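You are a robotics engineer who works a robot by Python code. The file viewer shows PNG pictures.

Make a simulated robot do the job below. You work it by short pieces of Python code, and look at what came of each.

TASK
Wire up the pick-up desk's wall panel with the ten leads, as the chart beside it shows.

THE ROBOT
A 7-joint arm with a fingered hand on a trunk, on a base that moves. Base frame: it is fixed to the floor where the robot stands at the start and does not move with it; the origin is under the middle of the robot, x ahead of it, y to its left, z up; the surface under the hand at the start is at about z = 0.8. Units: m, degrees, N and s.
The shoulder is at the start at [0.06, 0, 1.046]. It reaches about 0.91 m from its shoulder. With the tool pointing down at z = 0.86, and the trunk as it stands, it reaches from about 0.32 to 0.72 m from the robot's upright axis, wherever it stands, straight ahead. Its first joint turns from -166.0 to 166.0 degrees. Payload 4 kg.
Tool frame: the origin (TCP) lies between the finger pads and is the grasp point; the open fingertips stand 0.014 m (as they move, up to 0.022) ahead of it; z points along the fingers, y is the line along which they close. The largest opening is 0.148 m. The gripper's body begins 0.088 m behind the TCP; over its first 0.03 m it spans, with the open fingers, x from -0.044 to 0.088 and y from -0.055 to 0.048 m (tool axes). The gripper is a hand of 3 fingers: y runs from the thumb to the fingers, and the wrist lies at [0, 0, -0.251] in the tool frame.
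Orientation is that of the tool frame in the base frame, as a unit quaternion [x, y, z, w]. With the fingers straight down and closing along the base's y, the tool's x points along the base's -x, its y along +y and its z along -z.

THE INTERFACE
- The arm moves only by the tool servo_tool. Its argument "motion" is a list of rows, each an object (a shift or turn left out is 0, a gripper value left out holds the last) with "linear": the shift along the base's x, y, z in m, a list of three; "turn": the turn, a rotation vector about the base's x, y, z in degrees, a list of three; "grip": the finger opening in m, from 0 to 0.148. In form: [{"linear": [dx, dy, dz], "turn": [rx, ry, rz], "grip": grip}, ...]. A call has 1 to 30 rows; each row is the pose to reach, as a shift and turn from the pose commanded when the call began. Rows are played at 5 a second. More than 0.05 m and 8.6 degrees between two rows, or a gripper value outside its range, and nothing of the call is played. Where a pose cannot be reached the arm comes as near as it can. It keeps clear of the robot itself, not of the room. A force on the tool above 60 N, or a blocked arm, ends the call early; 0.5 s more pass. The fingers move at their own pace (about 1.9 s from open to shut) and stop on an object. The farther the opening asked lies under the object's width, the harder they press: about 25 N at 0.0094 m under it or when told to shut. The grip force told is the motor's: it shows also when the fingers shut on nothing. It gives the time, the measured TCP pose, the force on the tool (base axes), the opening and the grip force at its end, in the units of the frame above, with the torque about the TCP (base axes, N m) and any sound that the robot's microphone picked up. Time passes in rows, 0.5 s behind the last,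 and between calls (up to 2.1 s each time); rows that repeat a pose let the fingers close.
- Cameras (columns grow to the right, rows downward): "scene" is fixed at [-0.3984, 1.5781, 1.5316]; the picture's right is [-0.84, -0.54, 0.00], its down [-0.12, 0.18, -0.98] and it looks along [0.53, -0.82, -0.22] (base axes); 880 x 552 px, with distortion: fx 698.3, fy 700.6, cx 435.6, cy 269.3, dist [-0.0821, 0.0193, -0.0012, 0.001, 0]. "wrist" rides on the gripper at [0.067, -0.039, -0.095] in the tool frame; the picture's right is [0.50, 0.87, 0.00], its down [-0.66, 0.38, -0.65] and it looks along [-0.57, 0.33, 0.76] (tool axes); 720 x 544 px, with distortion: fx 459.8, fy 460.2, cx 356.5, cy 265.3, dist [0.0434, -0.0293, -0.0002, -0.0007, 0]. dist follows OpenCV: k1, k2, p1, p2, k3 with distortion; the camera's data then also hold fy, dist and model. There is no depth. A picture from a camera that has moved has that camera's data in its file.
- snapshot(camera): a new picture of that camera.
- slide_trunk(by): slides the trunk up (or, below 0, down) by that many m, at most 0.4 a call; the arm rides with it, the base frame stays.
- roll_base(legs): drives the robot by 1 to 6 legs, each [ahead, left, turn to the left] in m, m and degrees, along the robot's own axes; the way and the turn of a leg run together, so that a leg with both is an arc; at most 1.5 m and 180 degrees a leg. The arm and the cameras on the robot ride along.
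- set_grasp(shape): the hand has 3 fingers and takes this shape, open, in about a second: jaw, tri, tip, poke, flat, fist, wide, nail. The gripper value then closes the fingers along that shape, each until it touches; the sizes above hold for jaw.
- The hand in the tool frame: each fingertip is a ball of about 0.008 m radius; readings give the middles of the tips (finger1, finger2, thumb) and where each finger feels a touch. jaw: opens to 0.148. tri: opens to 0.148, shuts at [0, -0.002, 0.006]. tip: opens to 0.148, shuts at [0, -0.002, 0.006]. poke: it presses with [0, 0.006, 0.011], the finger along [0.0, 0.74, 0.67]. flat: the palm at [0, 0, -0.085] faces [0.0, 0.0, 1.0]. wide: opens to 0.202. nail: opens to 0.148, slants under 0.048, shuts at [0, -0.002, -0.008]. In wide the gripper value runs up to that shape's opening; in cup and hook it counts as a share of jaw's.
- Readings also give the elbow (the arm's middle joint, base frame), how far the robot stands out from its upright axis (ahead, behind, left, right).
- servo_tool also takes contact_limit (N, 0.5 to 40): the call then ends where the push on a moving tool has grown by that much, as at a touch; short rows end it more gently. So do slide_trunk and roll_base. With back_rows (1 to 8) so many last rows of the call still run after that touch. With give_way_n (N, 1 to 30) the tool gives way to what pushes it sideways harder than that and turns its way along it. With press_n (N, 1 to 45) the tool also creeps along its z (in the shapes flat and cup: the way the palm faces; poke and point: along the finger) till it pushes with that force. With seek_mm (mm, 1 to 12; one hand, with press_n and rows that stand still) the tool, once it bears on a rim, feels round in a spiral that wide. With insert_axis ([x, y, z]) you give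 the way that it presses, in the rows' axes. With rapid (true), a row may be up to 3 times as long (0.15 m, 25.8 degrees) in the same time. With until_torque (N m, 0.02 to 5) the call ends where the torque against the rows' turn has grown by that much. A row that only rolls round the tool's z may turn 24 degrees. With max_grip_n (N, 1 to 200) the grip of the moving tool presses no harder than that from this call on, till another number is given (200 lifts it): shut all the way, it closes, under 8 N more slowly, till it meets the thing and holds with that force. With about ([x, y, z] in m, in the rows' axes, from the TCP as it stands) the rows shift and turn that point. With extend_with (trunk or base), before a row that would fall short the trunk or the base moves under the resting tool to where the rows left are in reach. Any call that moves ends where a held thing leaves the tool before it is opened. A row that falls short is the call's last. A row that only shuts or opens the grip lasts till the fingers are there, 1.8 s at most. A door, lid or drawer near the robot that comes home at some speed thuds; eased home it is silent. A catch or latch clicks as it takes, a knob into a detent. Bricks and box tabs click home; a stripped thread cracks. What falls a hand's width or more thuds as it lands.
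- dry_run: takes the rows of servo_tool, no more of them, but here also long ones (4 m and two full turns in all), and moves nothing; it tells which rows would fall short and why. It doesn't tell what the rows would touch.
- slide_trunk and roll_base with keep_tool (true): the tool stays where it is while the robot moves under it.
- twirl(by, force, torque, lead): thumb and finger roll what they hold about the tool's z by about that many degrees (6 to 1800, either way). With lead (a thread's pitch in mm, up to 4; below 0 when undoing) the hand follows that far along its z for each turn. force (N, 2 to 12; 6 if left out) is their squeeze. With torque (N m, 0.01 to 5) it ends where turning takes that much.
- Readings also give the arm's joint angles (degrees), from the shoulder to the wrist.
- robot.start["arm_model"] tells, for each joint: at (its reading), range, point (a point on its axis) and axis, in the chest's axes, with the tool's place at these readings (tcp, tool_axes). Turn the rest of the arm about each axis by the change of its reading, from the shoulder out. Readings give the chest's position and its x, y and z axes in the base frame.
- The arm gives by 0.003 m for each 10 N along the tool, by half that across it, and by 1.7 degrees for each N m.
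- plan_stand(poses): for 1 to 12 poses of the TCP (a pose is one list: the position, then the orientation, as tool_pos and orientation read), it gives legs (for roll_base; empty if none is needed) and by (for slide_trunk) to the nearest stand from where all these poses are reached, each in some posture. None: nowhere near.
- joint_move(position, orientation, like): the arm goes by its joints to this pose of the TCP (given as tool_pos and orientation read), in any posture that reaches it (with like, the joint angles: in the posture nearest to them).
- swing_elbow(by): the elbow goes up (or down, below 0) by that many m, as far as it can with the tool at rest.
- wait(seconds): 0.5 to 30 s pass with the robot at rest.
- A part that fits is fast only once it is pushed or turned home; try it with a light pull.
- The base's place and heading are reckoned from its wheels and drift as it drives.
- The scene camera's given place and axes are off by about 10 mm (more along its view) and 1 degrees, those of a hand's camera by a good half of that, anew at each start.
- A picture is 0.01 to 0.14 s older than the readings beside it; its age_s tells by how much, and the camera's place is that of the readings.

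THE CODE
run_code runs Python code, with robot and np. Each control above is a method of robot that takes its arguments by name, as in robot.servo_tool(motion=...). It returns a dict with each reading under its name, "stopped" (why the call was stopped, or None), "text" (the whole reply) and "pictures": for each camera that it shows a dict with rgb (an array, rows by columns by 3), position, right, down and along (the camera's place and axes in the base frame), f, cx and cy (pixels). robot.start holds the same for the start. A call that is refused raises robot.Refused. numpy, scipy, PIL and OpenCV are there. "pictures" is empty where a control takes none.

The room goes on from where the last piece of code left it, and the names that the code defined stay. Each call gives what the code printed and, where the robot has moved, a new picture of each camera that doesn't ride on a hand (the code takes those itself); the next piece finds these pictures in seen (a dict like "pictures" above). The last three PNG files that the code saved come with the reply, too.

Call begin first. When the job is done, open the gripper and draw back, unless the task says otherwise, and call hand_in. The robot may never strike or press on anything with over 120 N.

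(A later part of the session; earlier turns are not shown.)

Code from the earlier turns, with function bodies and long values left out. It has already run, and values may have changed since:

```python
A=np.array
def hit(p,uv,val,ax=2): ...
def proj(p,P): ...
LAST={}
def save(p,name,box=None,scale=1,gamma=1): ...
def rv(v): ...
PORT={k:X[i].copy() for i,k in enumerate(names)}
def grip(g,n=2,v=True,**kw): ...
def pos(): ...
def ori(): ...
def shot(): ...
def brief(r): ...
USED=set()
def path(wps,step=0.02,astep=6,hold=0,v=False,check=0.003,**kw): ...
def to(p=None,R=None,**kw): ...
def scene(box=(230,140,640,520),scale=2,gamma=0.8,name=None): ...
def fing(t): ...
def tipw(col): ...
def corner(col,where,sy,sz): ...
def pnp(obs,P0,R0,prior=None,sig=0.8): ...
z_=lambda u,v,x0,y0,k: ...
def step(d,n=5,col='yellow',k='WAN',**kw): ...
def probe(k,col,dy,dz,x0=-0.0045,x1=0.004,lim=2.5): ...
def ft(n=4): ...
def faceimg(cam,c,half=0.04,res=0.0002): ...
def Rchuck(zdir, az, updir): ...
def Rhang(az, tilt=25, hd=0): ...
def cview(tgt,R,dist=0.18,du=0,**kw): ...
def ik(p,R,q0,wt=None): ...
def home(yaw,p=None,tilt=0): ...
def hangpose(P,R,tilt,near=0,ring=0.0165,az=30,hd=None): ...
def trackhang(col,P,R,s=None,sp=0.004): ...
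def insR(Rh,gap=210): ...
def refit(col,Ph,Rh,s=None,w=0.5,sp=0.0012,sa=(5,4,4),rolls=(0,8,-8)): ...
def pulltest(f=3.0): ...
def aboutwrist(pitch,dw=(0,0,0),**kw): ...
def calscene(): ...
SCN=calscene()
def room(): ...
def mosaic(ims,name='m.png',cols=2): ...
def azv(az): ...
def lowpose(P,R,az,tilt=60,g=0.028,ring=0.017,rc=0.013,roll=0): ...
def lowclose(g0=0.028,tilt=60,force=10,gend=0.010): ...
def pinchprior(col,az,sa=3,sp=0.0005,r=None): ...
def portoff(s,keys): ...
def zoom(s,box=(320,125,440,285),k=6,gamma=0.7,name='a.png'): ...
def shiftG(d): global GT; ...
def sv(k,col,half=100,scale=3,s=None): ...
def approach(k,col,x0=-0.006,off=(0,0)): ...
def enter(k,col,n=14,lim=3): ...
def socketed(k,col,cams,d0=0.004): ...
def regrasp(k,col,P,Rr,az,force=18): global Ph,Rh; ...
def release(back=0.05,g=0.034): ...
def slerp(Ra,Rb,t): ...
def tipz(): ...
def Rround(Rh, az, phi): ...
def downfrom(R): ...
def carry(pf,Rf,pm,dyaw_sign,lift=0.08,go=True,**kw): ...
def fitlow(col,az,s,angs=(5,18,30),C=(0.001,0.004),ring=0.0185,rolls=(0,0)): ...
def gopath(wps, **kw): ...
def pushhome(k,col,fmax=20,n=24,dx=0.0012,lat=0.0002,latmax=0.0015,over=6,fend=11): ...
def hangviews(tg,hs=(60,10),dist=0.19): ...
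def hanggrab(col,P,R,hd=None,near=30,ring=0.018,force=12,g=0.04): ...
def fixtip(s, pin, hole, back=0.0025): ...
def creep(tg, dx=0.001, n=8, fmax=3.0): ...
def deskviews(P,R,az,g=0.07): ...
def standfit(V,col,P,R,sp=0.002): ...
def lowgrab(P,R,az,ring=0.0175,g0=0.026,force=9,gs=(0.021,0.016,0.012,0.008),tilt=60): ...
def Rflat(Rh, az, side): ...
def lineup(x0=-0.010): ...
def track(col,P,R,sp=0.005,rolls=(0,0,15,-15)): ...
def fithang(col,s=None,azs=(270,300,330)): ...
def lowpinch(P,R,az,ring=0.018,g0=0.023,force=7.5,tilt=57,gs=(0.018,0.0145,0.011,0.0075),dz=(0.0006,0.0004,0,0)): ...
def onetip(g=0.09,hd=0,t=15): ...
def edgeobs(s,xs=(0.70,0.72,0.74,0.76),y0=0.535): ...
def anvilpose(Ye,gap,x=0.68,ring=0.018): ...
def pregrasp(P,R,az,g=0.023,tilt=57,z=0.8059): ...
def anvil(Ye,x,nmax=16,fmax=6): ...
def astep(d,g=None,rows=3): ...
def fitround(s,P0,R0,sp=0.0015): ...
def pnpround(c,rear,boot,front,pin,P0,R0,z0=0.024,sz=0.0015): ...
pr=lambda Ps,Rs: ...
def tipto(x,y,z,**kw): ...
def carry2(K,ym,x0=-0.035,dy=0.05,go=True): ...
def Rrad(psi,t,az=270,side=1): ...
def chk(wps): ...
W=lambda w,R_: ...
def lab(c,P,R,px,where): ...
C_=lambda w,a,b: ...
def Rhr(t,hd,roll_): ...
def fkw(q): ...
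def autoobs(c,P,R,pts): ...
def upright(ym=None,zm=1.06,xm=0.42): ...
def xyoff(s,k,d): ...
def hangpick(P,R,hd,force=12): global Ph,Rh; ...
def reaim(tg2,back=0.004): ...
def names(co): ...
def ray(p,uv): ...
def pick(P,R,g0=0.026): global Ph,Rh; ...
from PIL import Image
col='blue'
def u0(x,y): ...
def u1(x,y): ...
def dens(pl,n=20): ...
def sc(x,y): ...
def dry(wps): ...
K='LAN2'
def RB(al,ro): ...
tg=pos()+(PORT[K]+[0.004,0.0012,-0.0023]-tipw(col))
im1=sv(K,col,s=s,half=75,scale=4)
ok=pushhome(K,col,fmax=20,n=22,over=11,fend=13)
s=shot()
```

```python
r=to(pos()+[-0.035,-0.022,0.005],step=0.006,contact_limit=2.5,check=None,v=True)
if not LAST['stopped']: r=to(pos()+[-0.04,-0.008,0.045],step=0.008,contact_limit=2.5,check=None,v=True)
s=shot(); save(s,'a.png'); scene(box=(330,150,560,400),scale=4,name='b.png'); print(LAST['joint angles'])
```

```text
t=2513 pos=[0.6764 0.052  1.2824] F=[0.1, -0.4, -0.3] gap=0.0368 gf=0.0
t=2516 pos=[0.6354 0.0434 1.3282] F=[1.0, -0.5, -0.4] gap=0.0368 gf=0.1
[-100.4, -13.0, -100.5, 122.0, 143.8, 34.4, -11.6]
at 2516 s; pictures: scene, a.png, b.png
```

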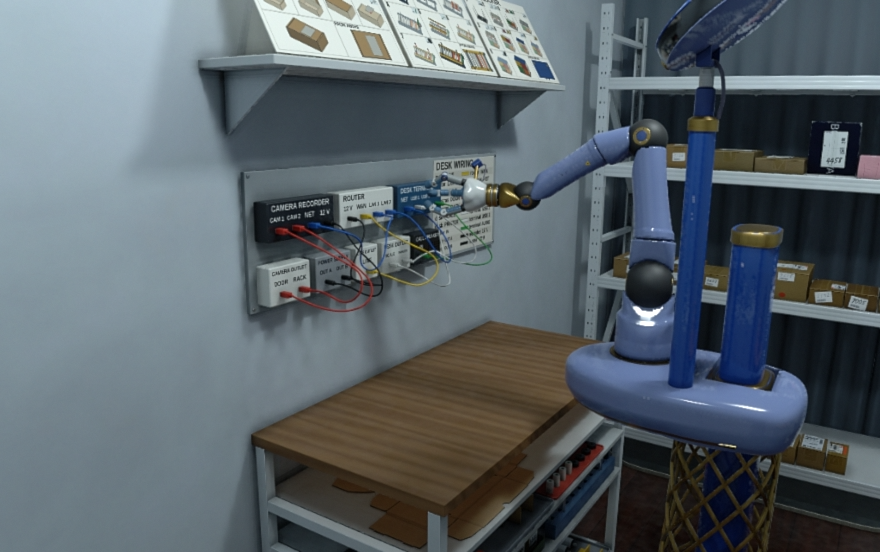

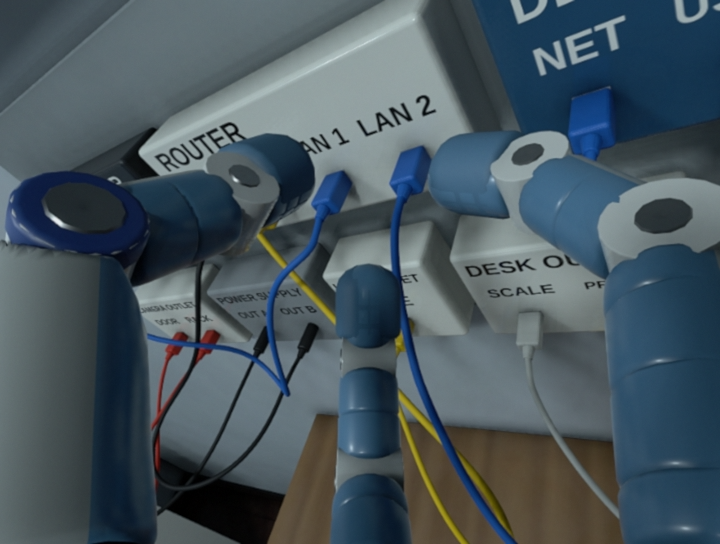

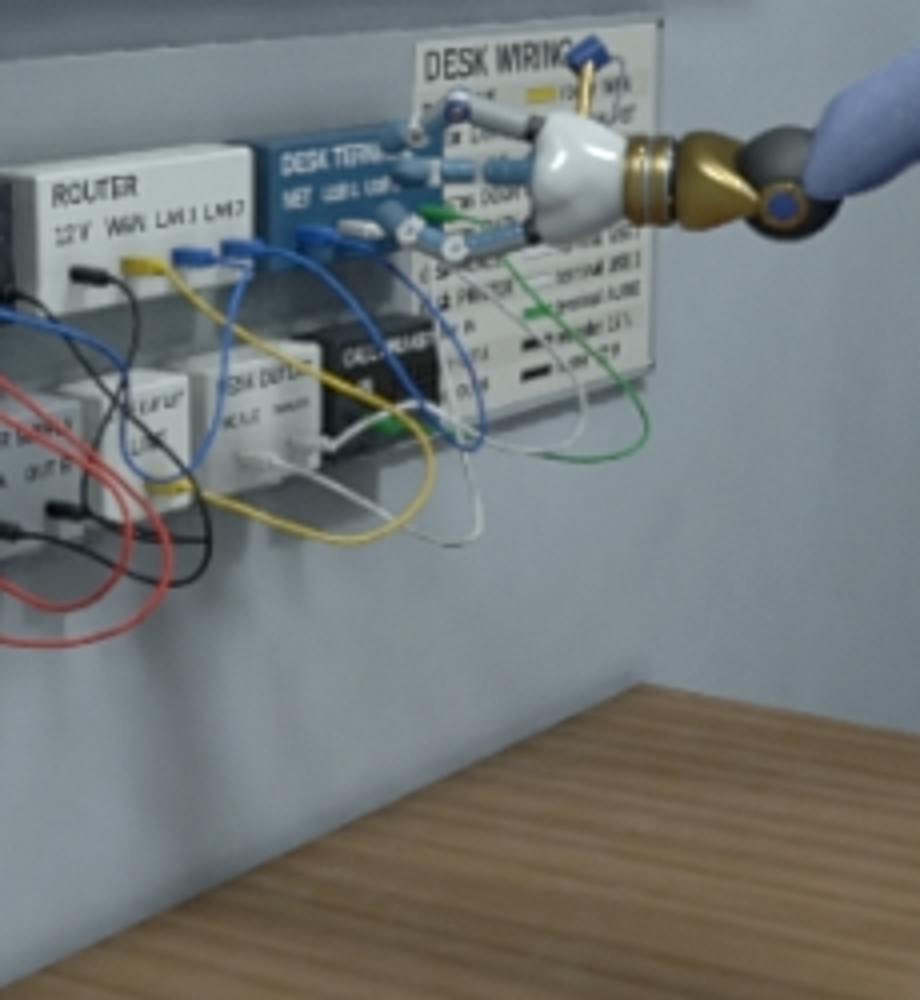

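```python
Ri=ori()
r=to(A([0.61,0.04,1.375]),Ri,step=0.01,contact_limit=2.5,check=None,v=True)
grip(0.13,v=False)
I={}
for y_ in (-0.06,-0.19):
    R_=rv([0,0,-10])@Ri
    r=to(A([0.615,y_,1.375]),R_,step=0.015,contact_limit=2.5,check=None,v=True,hold=2); I[y_]=shot(); print(LAST['joint angles'],LAST['stopped'])
save(I[-0.06],'a.png',scale=1.5,gamma=0.8); save(I[-0.19],'b.png',scale=1.5,gamma=0.8)
```

```text
t=2518 pos=[0.6102 0.0408 1.3745] F=[0.5, 0.2, -0.7] gap=0.0368 gf=0.1
t=2525 pos=[ 0.6152 -0.0592  1.3764] F=[-0.41, -0.04, 0.1] gap=0.1295 gf=0.0
[-65.6, -14.9, -74.6, 119.4, 136.9, 26.3, -4.3] None
t=2530 pos=[ 0.6134 -0.1911  1.3745] F=[-0.03, -0.27, -0.11] gap=0.1295 gf=0.0
[-77.2, -43.9, -83.5, 107.8, 100.7, 9.2, 5.9] None
at 2531 s; pictures: scene, a.png, b.png
```

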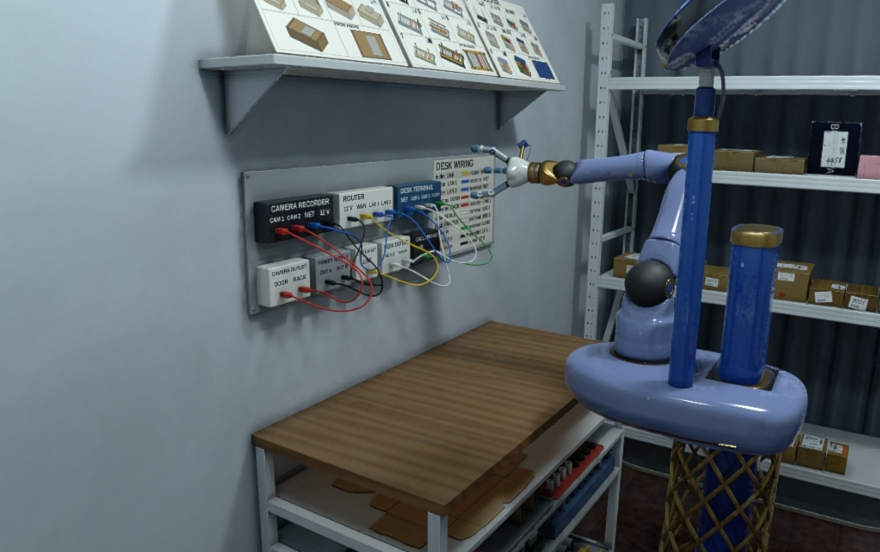

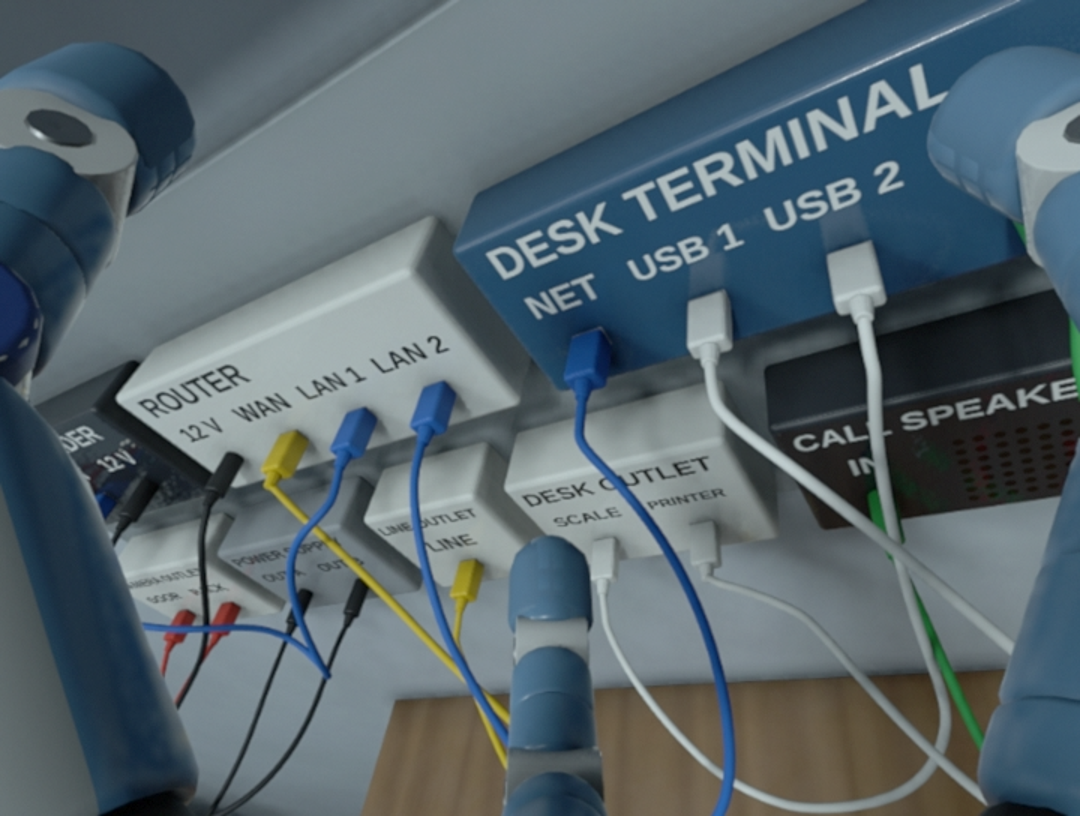

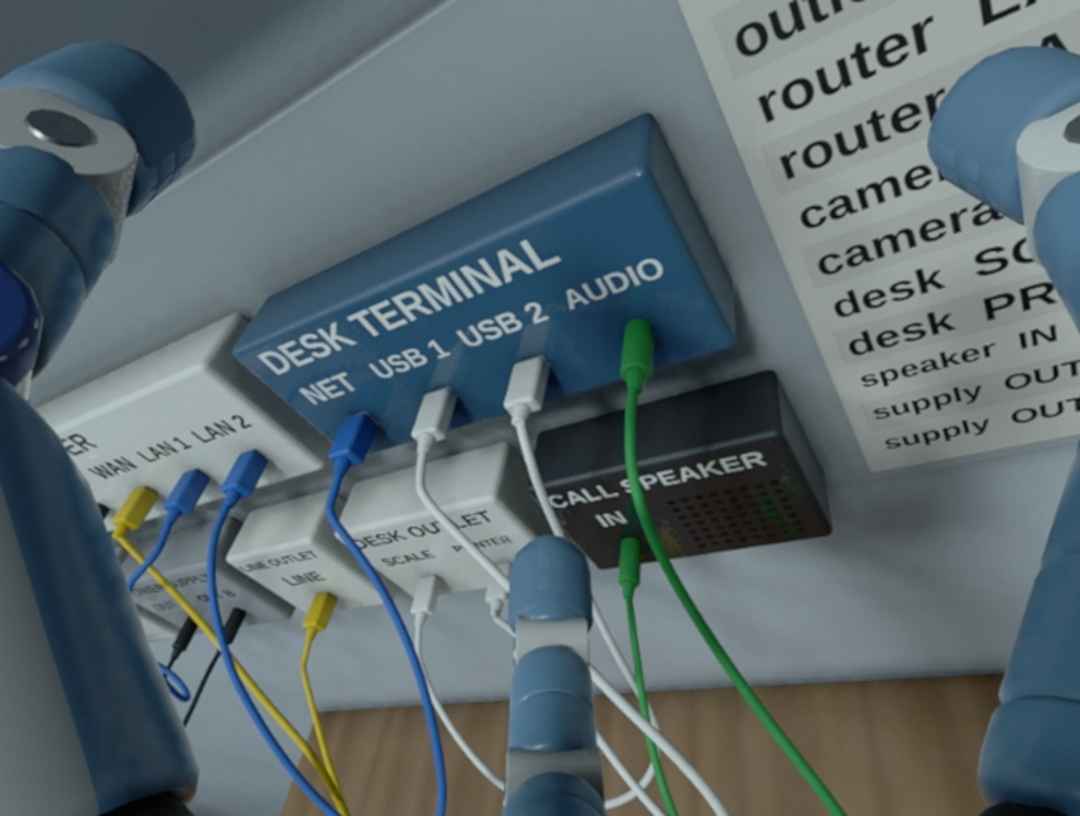

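```python
for y_,yw in ((-0.02,-10),(0.10,-5),(0.22,0),(0.33,5)):
    R_=rv([0,0,yw])@Ri
    r=to(A([0.615,y_,1.38]),R_,step=0.015,contact_limit=2.5,check=None,v=True,hold=2); I[y_]=shot(); print(LAST['joint angles'],LAST['stopped'])
    if LAST['stopped']: break
save(I[0.22],'a.png',scale=1.5,gamma=0.8); save(I[0.33],'b.png',scale=1.5,gamma=0.8)
```

```text
t=2538 pos=[ 0.6152 -0.02    1.379 ] F=[0.24, 0.13, -0.08] gap=0.1295 gf=0.0
[-58.0, -11.8, -62.7, 120.9, 146.8, 25.7, -9.2] None
t=2544 pos=[0.6174 0.0999 1.3802] F=[-0.17, -0.25, 0.12] gap=0.1295 gf=0.1
[-32.4, -5.6, -24.6, 120.9, 163.9, 25.3, -16.6] None
t=2549 pos=[0.6148 0.2204 1.3816] F=[0.14, -0.12, -0.28] gap=0.1295 gf=0.1
[70.2, -15.5, 82.7, 116.0, 162.3, 26.3, 2.2] None
t=2554 pos=[0.6127 0.3305 1.3787] F=[0.28, 0.0, 0.05] gap=0.1295 gf=0.1
[78.5, -37.0, 88.2, 107.3, 152.2, 27.6, 34.0] None
at 2554 s; pictures: scene, a.png, b.png
```

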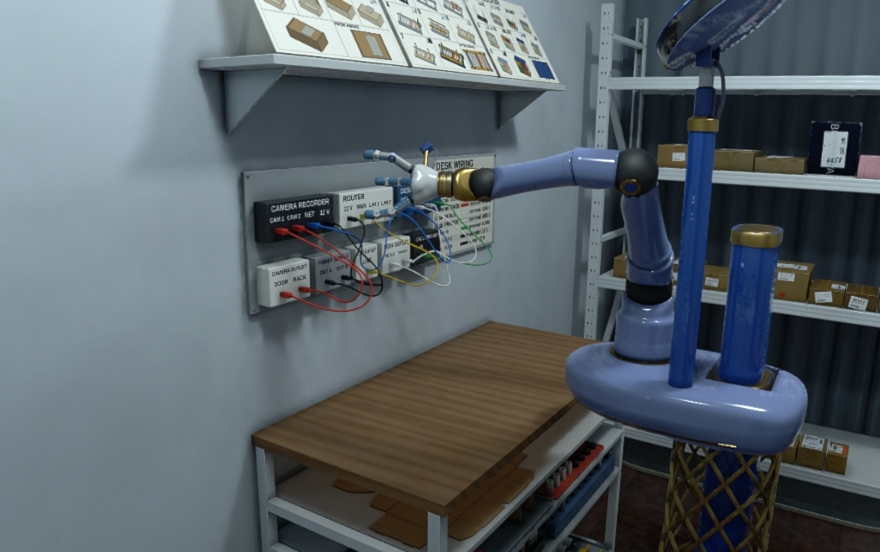

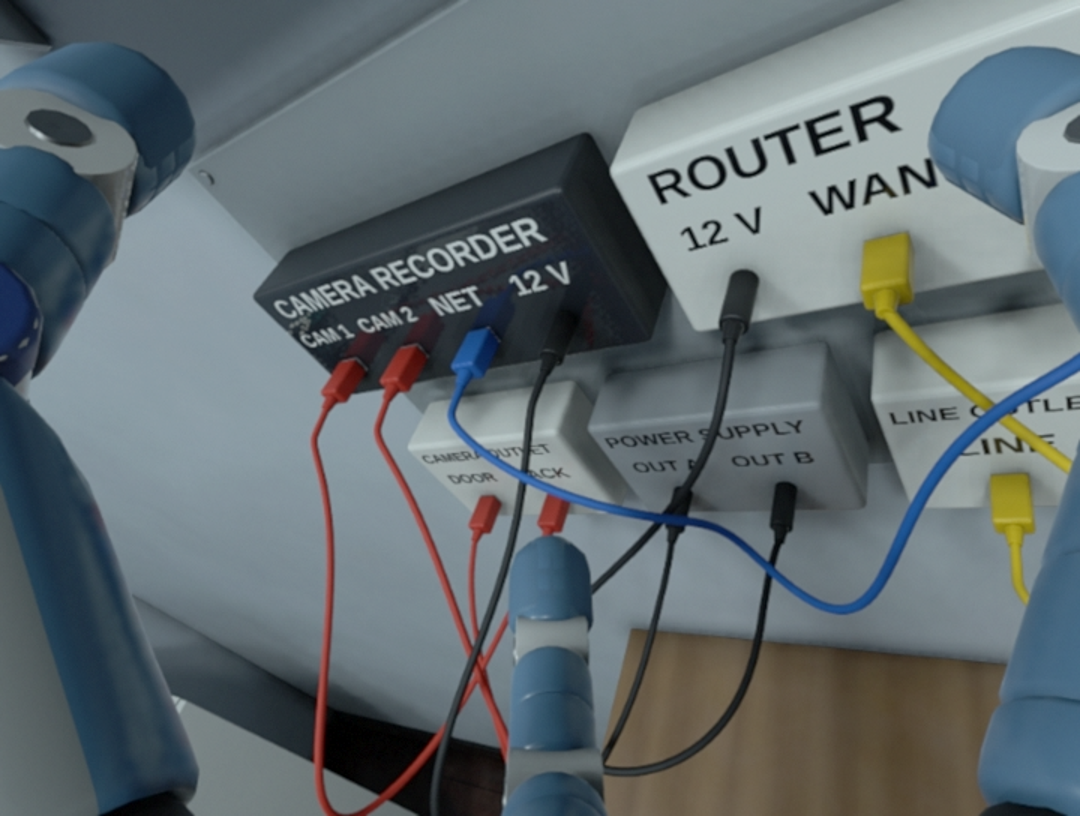

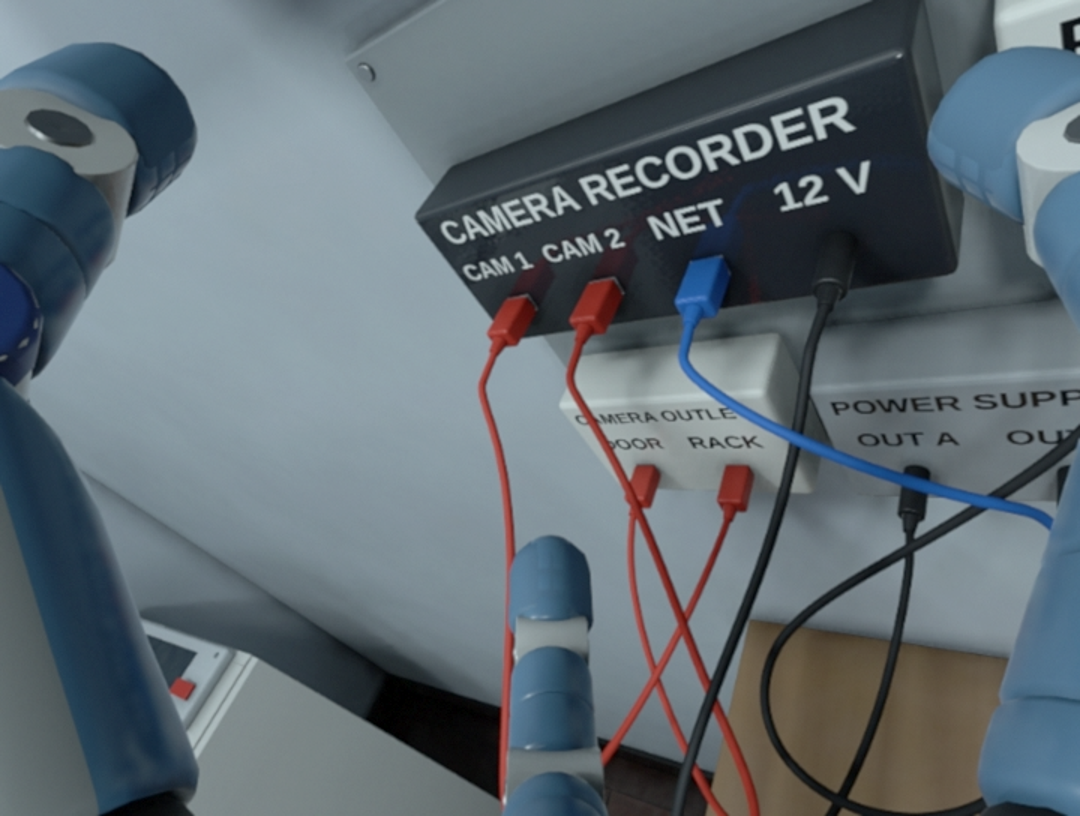

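```python
from PIL import ImageDraw
best={'CAM1':0.33,'CAM2':0.33,'CNET':0.33,'C12':0.33,'R12':0.22,'WAN':0.22,'LAN1':0.10,'LAN2':-0.02,'TNET':-0.06,'USB1':-0.06,'USB2':-0.06,'AUDIO':-0.19,'DOOR':0.22,'RACK':0.33,'OUTA':0.33,'OUTB':0.22,'LINE':0.22,'SCALE':-0.06,'PRINTER':-0.06,'IN':-0.19}
ims=[]
for k,y_ in best.items():
    v=I[y_]; u=proj(v,PORT[k]+[-0.006,0,0]); h=30 if PORT[k][2]>1.2 else 22
    im=Image.fromarray(v['rgb']).crop((int(u[0])-h,int(u[1])-h,int(u[0])+h,int(u[1])+h)).resize((240,240),Image.BICUBIC).point(lambda x:255*(x/255)**0.7)
    ImageDraw.Draw(im).text((3,3),k,fill=(0,255,0)); ims.append(im)
mosaic(ims,'m.png',cols=5)
```

```text
at 2554 s; pictures: m.png
```

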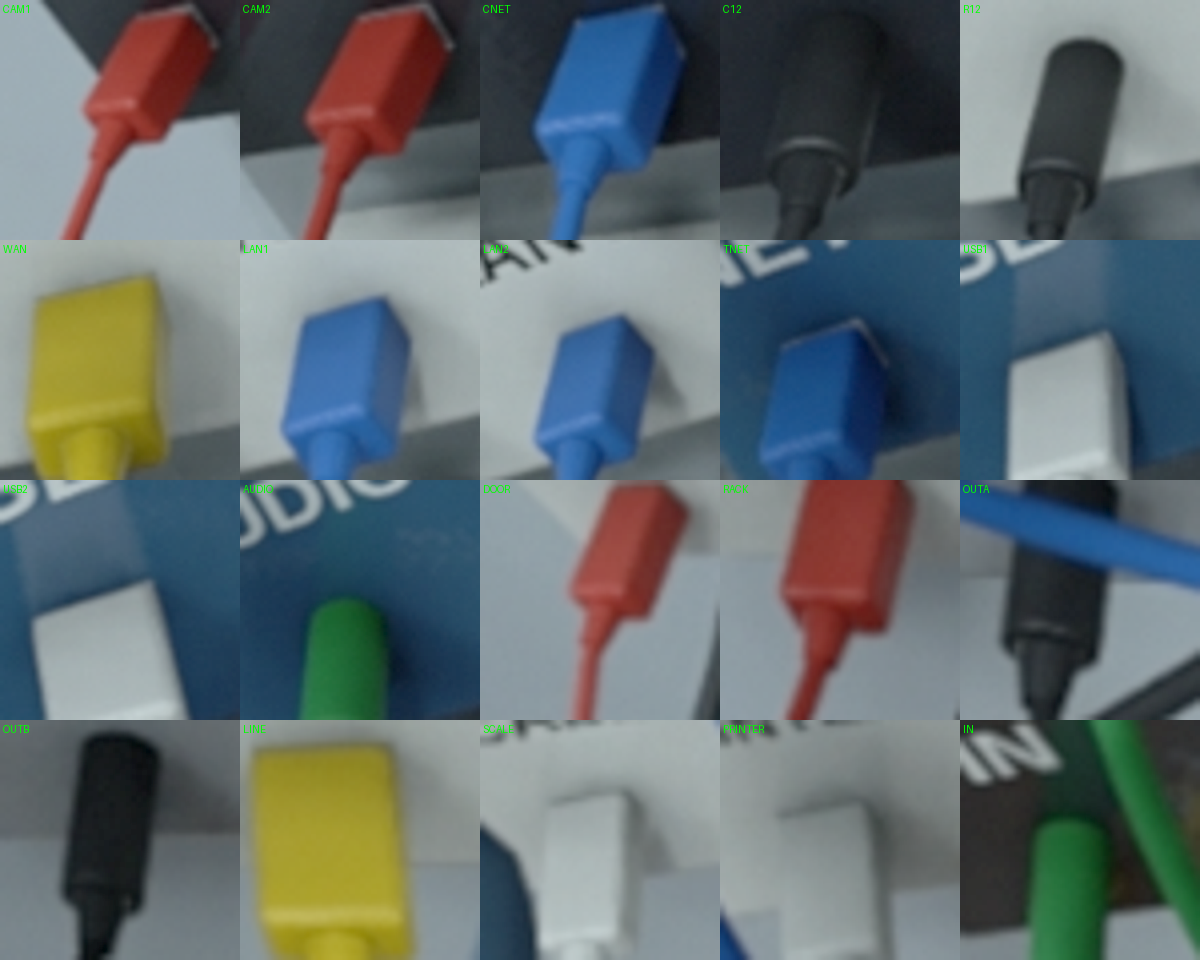

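```python
cc=hit(SCN,(465,205),0.795,0); print(cc)
wps=[(A([0.60,0.15,1.38]),rv([0,0,-5])@Ri),(A([0.59,-0.05,1.38]),rv([0,0,-15])@Ri),(A([0.57,-0.22,1.37]),rv([0,0,-32])@Ri),(A([0.54,cc[1]-0.03,1.36]),rv([0,0,-48])@rv([0,-8,0])@Ri)]
print(dry(wps))
r=path(wps,step=0.015,astep=4,contact_limit=2.5,check=None,v=True,hold=2); print(LAST['joint angles'],LAST['stopped'])
s=shot(); save(s,'a.png',scale=1.6,gamma=0.8)
```

```text
[ 0.795  -0.4135  1.2442]
every row is in reach
fingertips at the last pose, as now bent (base frame): [[0.517, -0.553, 1.366], [0.578, -0.464, 1.3], [0.567, -0.454, 1.426]]
t=2586 pos=[ 0.5411 -0.4458  1.3603] F=[-0.08, 0.07, 0.01] gap=0.1295 gf=0.2
[87.6, 21.9, 45.1, 104.3, 148.7, 36.7, -19.3] None
at 2586 s; pictures: scene, a.png
```

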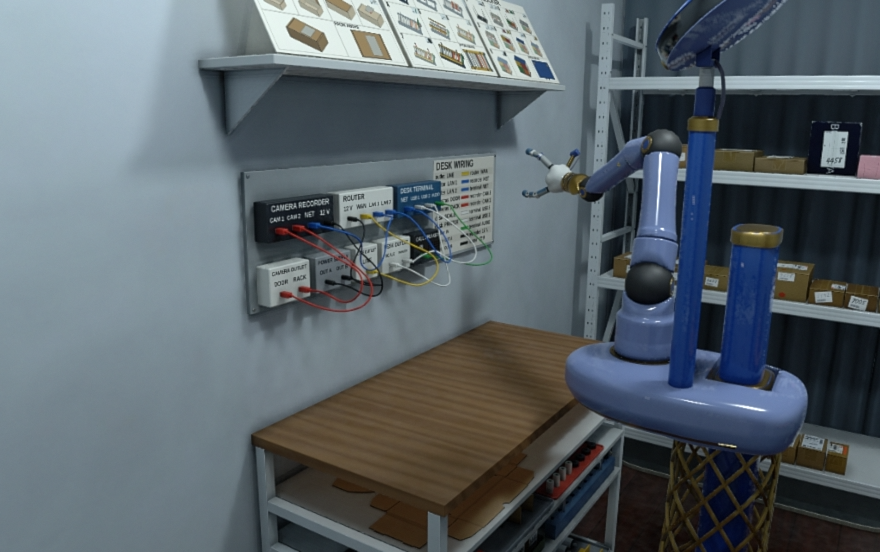

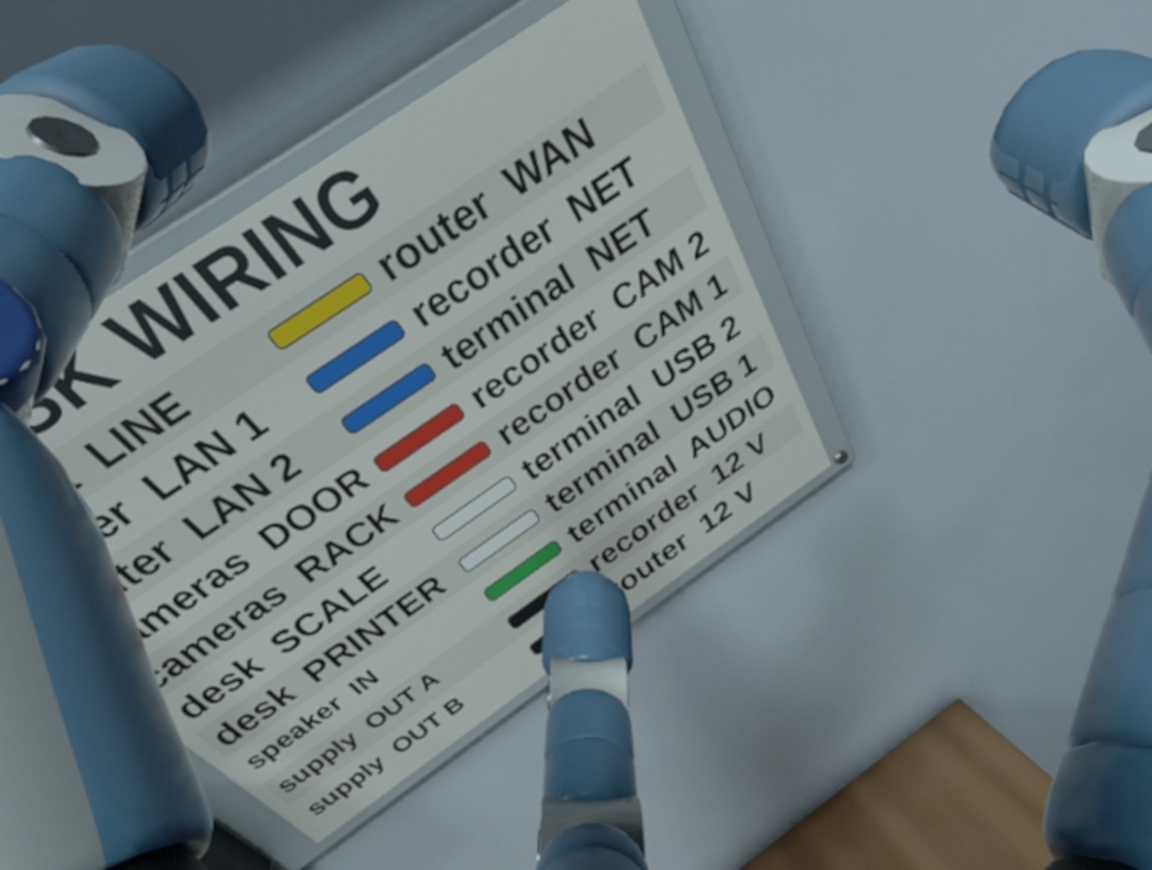

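```python
r=to(pos()+[-0.08,0.03,-0.02],ori(),step=0.012,contact_limit=2.5,check=None,v=True,grip=0.148)
r=robot.wait(seconds=3); print(r['text'][:300])
scene(box=(230,140,560,400),scale=3,name='b.png')
```

```text
t=2590 pos=[ 0.4601 -0.4127  1.3413] F=[-1.2, 0.7, 0.3] gap=0.1479 gf=0.0
time: 2593.1
tool_pos: [0.4526, -0.4523, 1.3439]
orientation: [0.475, -0.463, 0.725, -0.184]
contact_force: [-0.3, 0.0, -0.3]
mean force: [-0.04, 0.33, 0.1]
torque: [-0.01, -0.01, 0.03]
finger_gap: 0.1479
gripper_force: 0.1
shape: jaw
fingertips: [[0.0712, 0.0409, 0.0055], [-0.0706, 0.0409, 0.0053],
at 2593 s; pictures: scene, b.png
```

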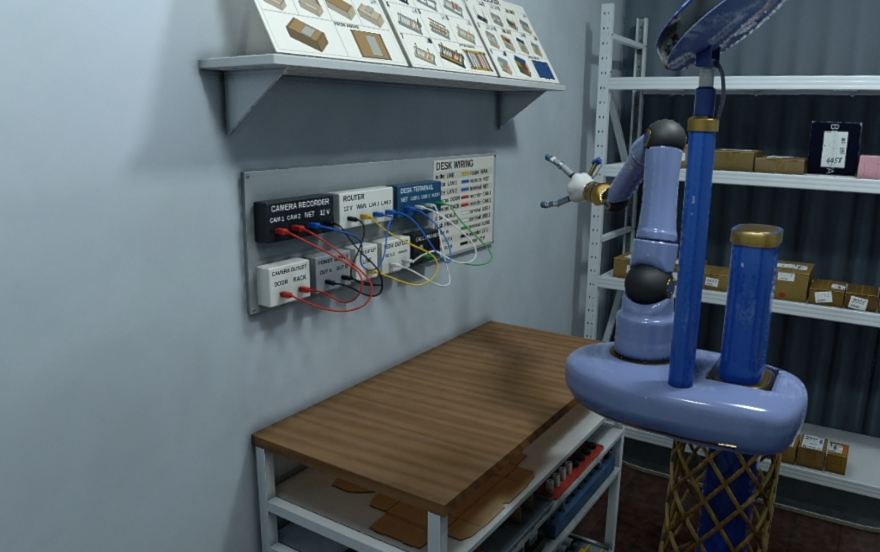

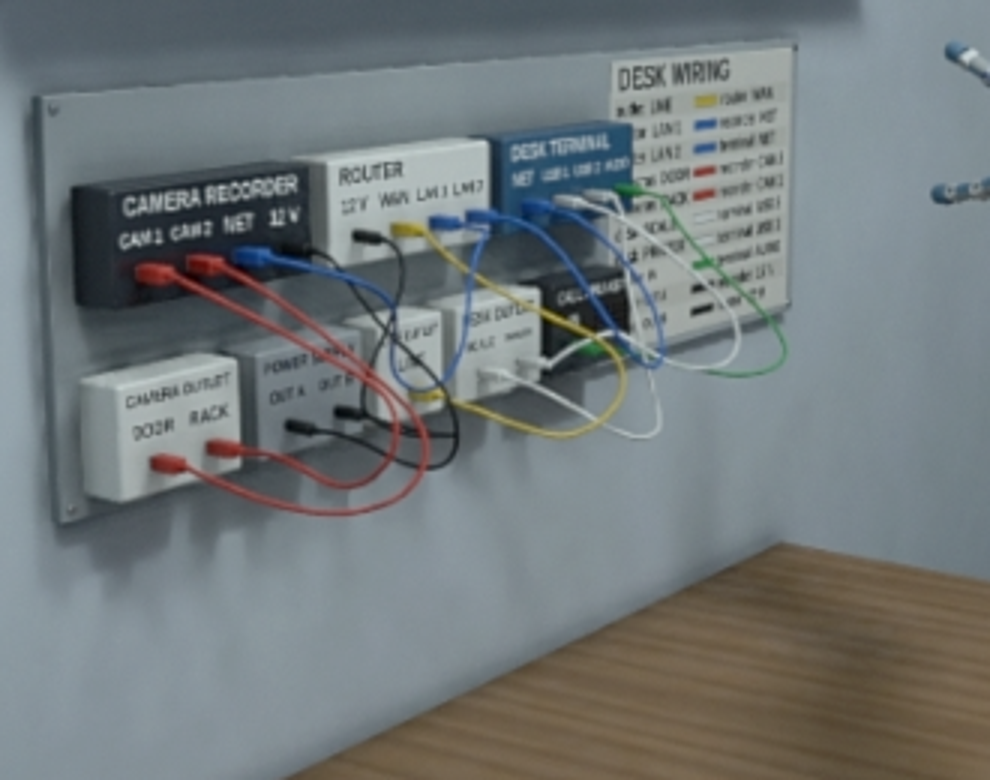

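Request:
hand_in()

```text
Handed in.
```

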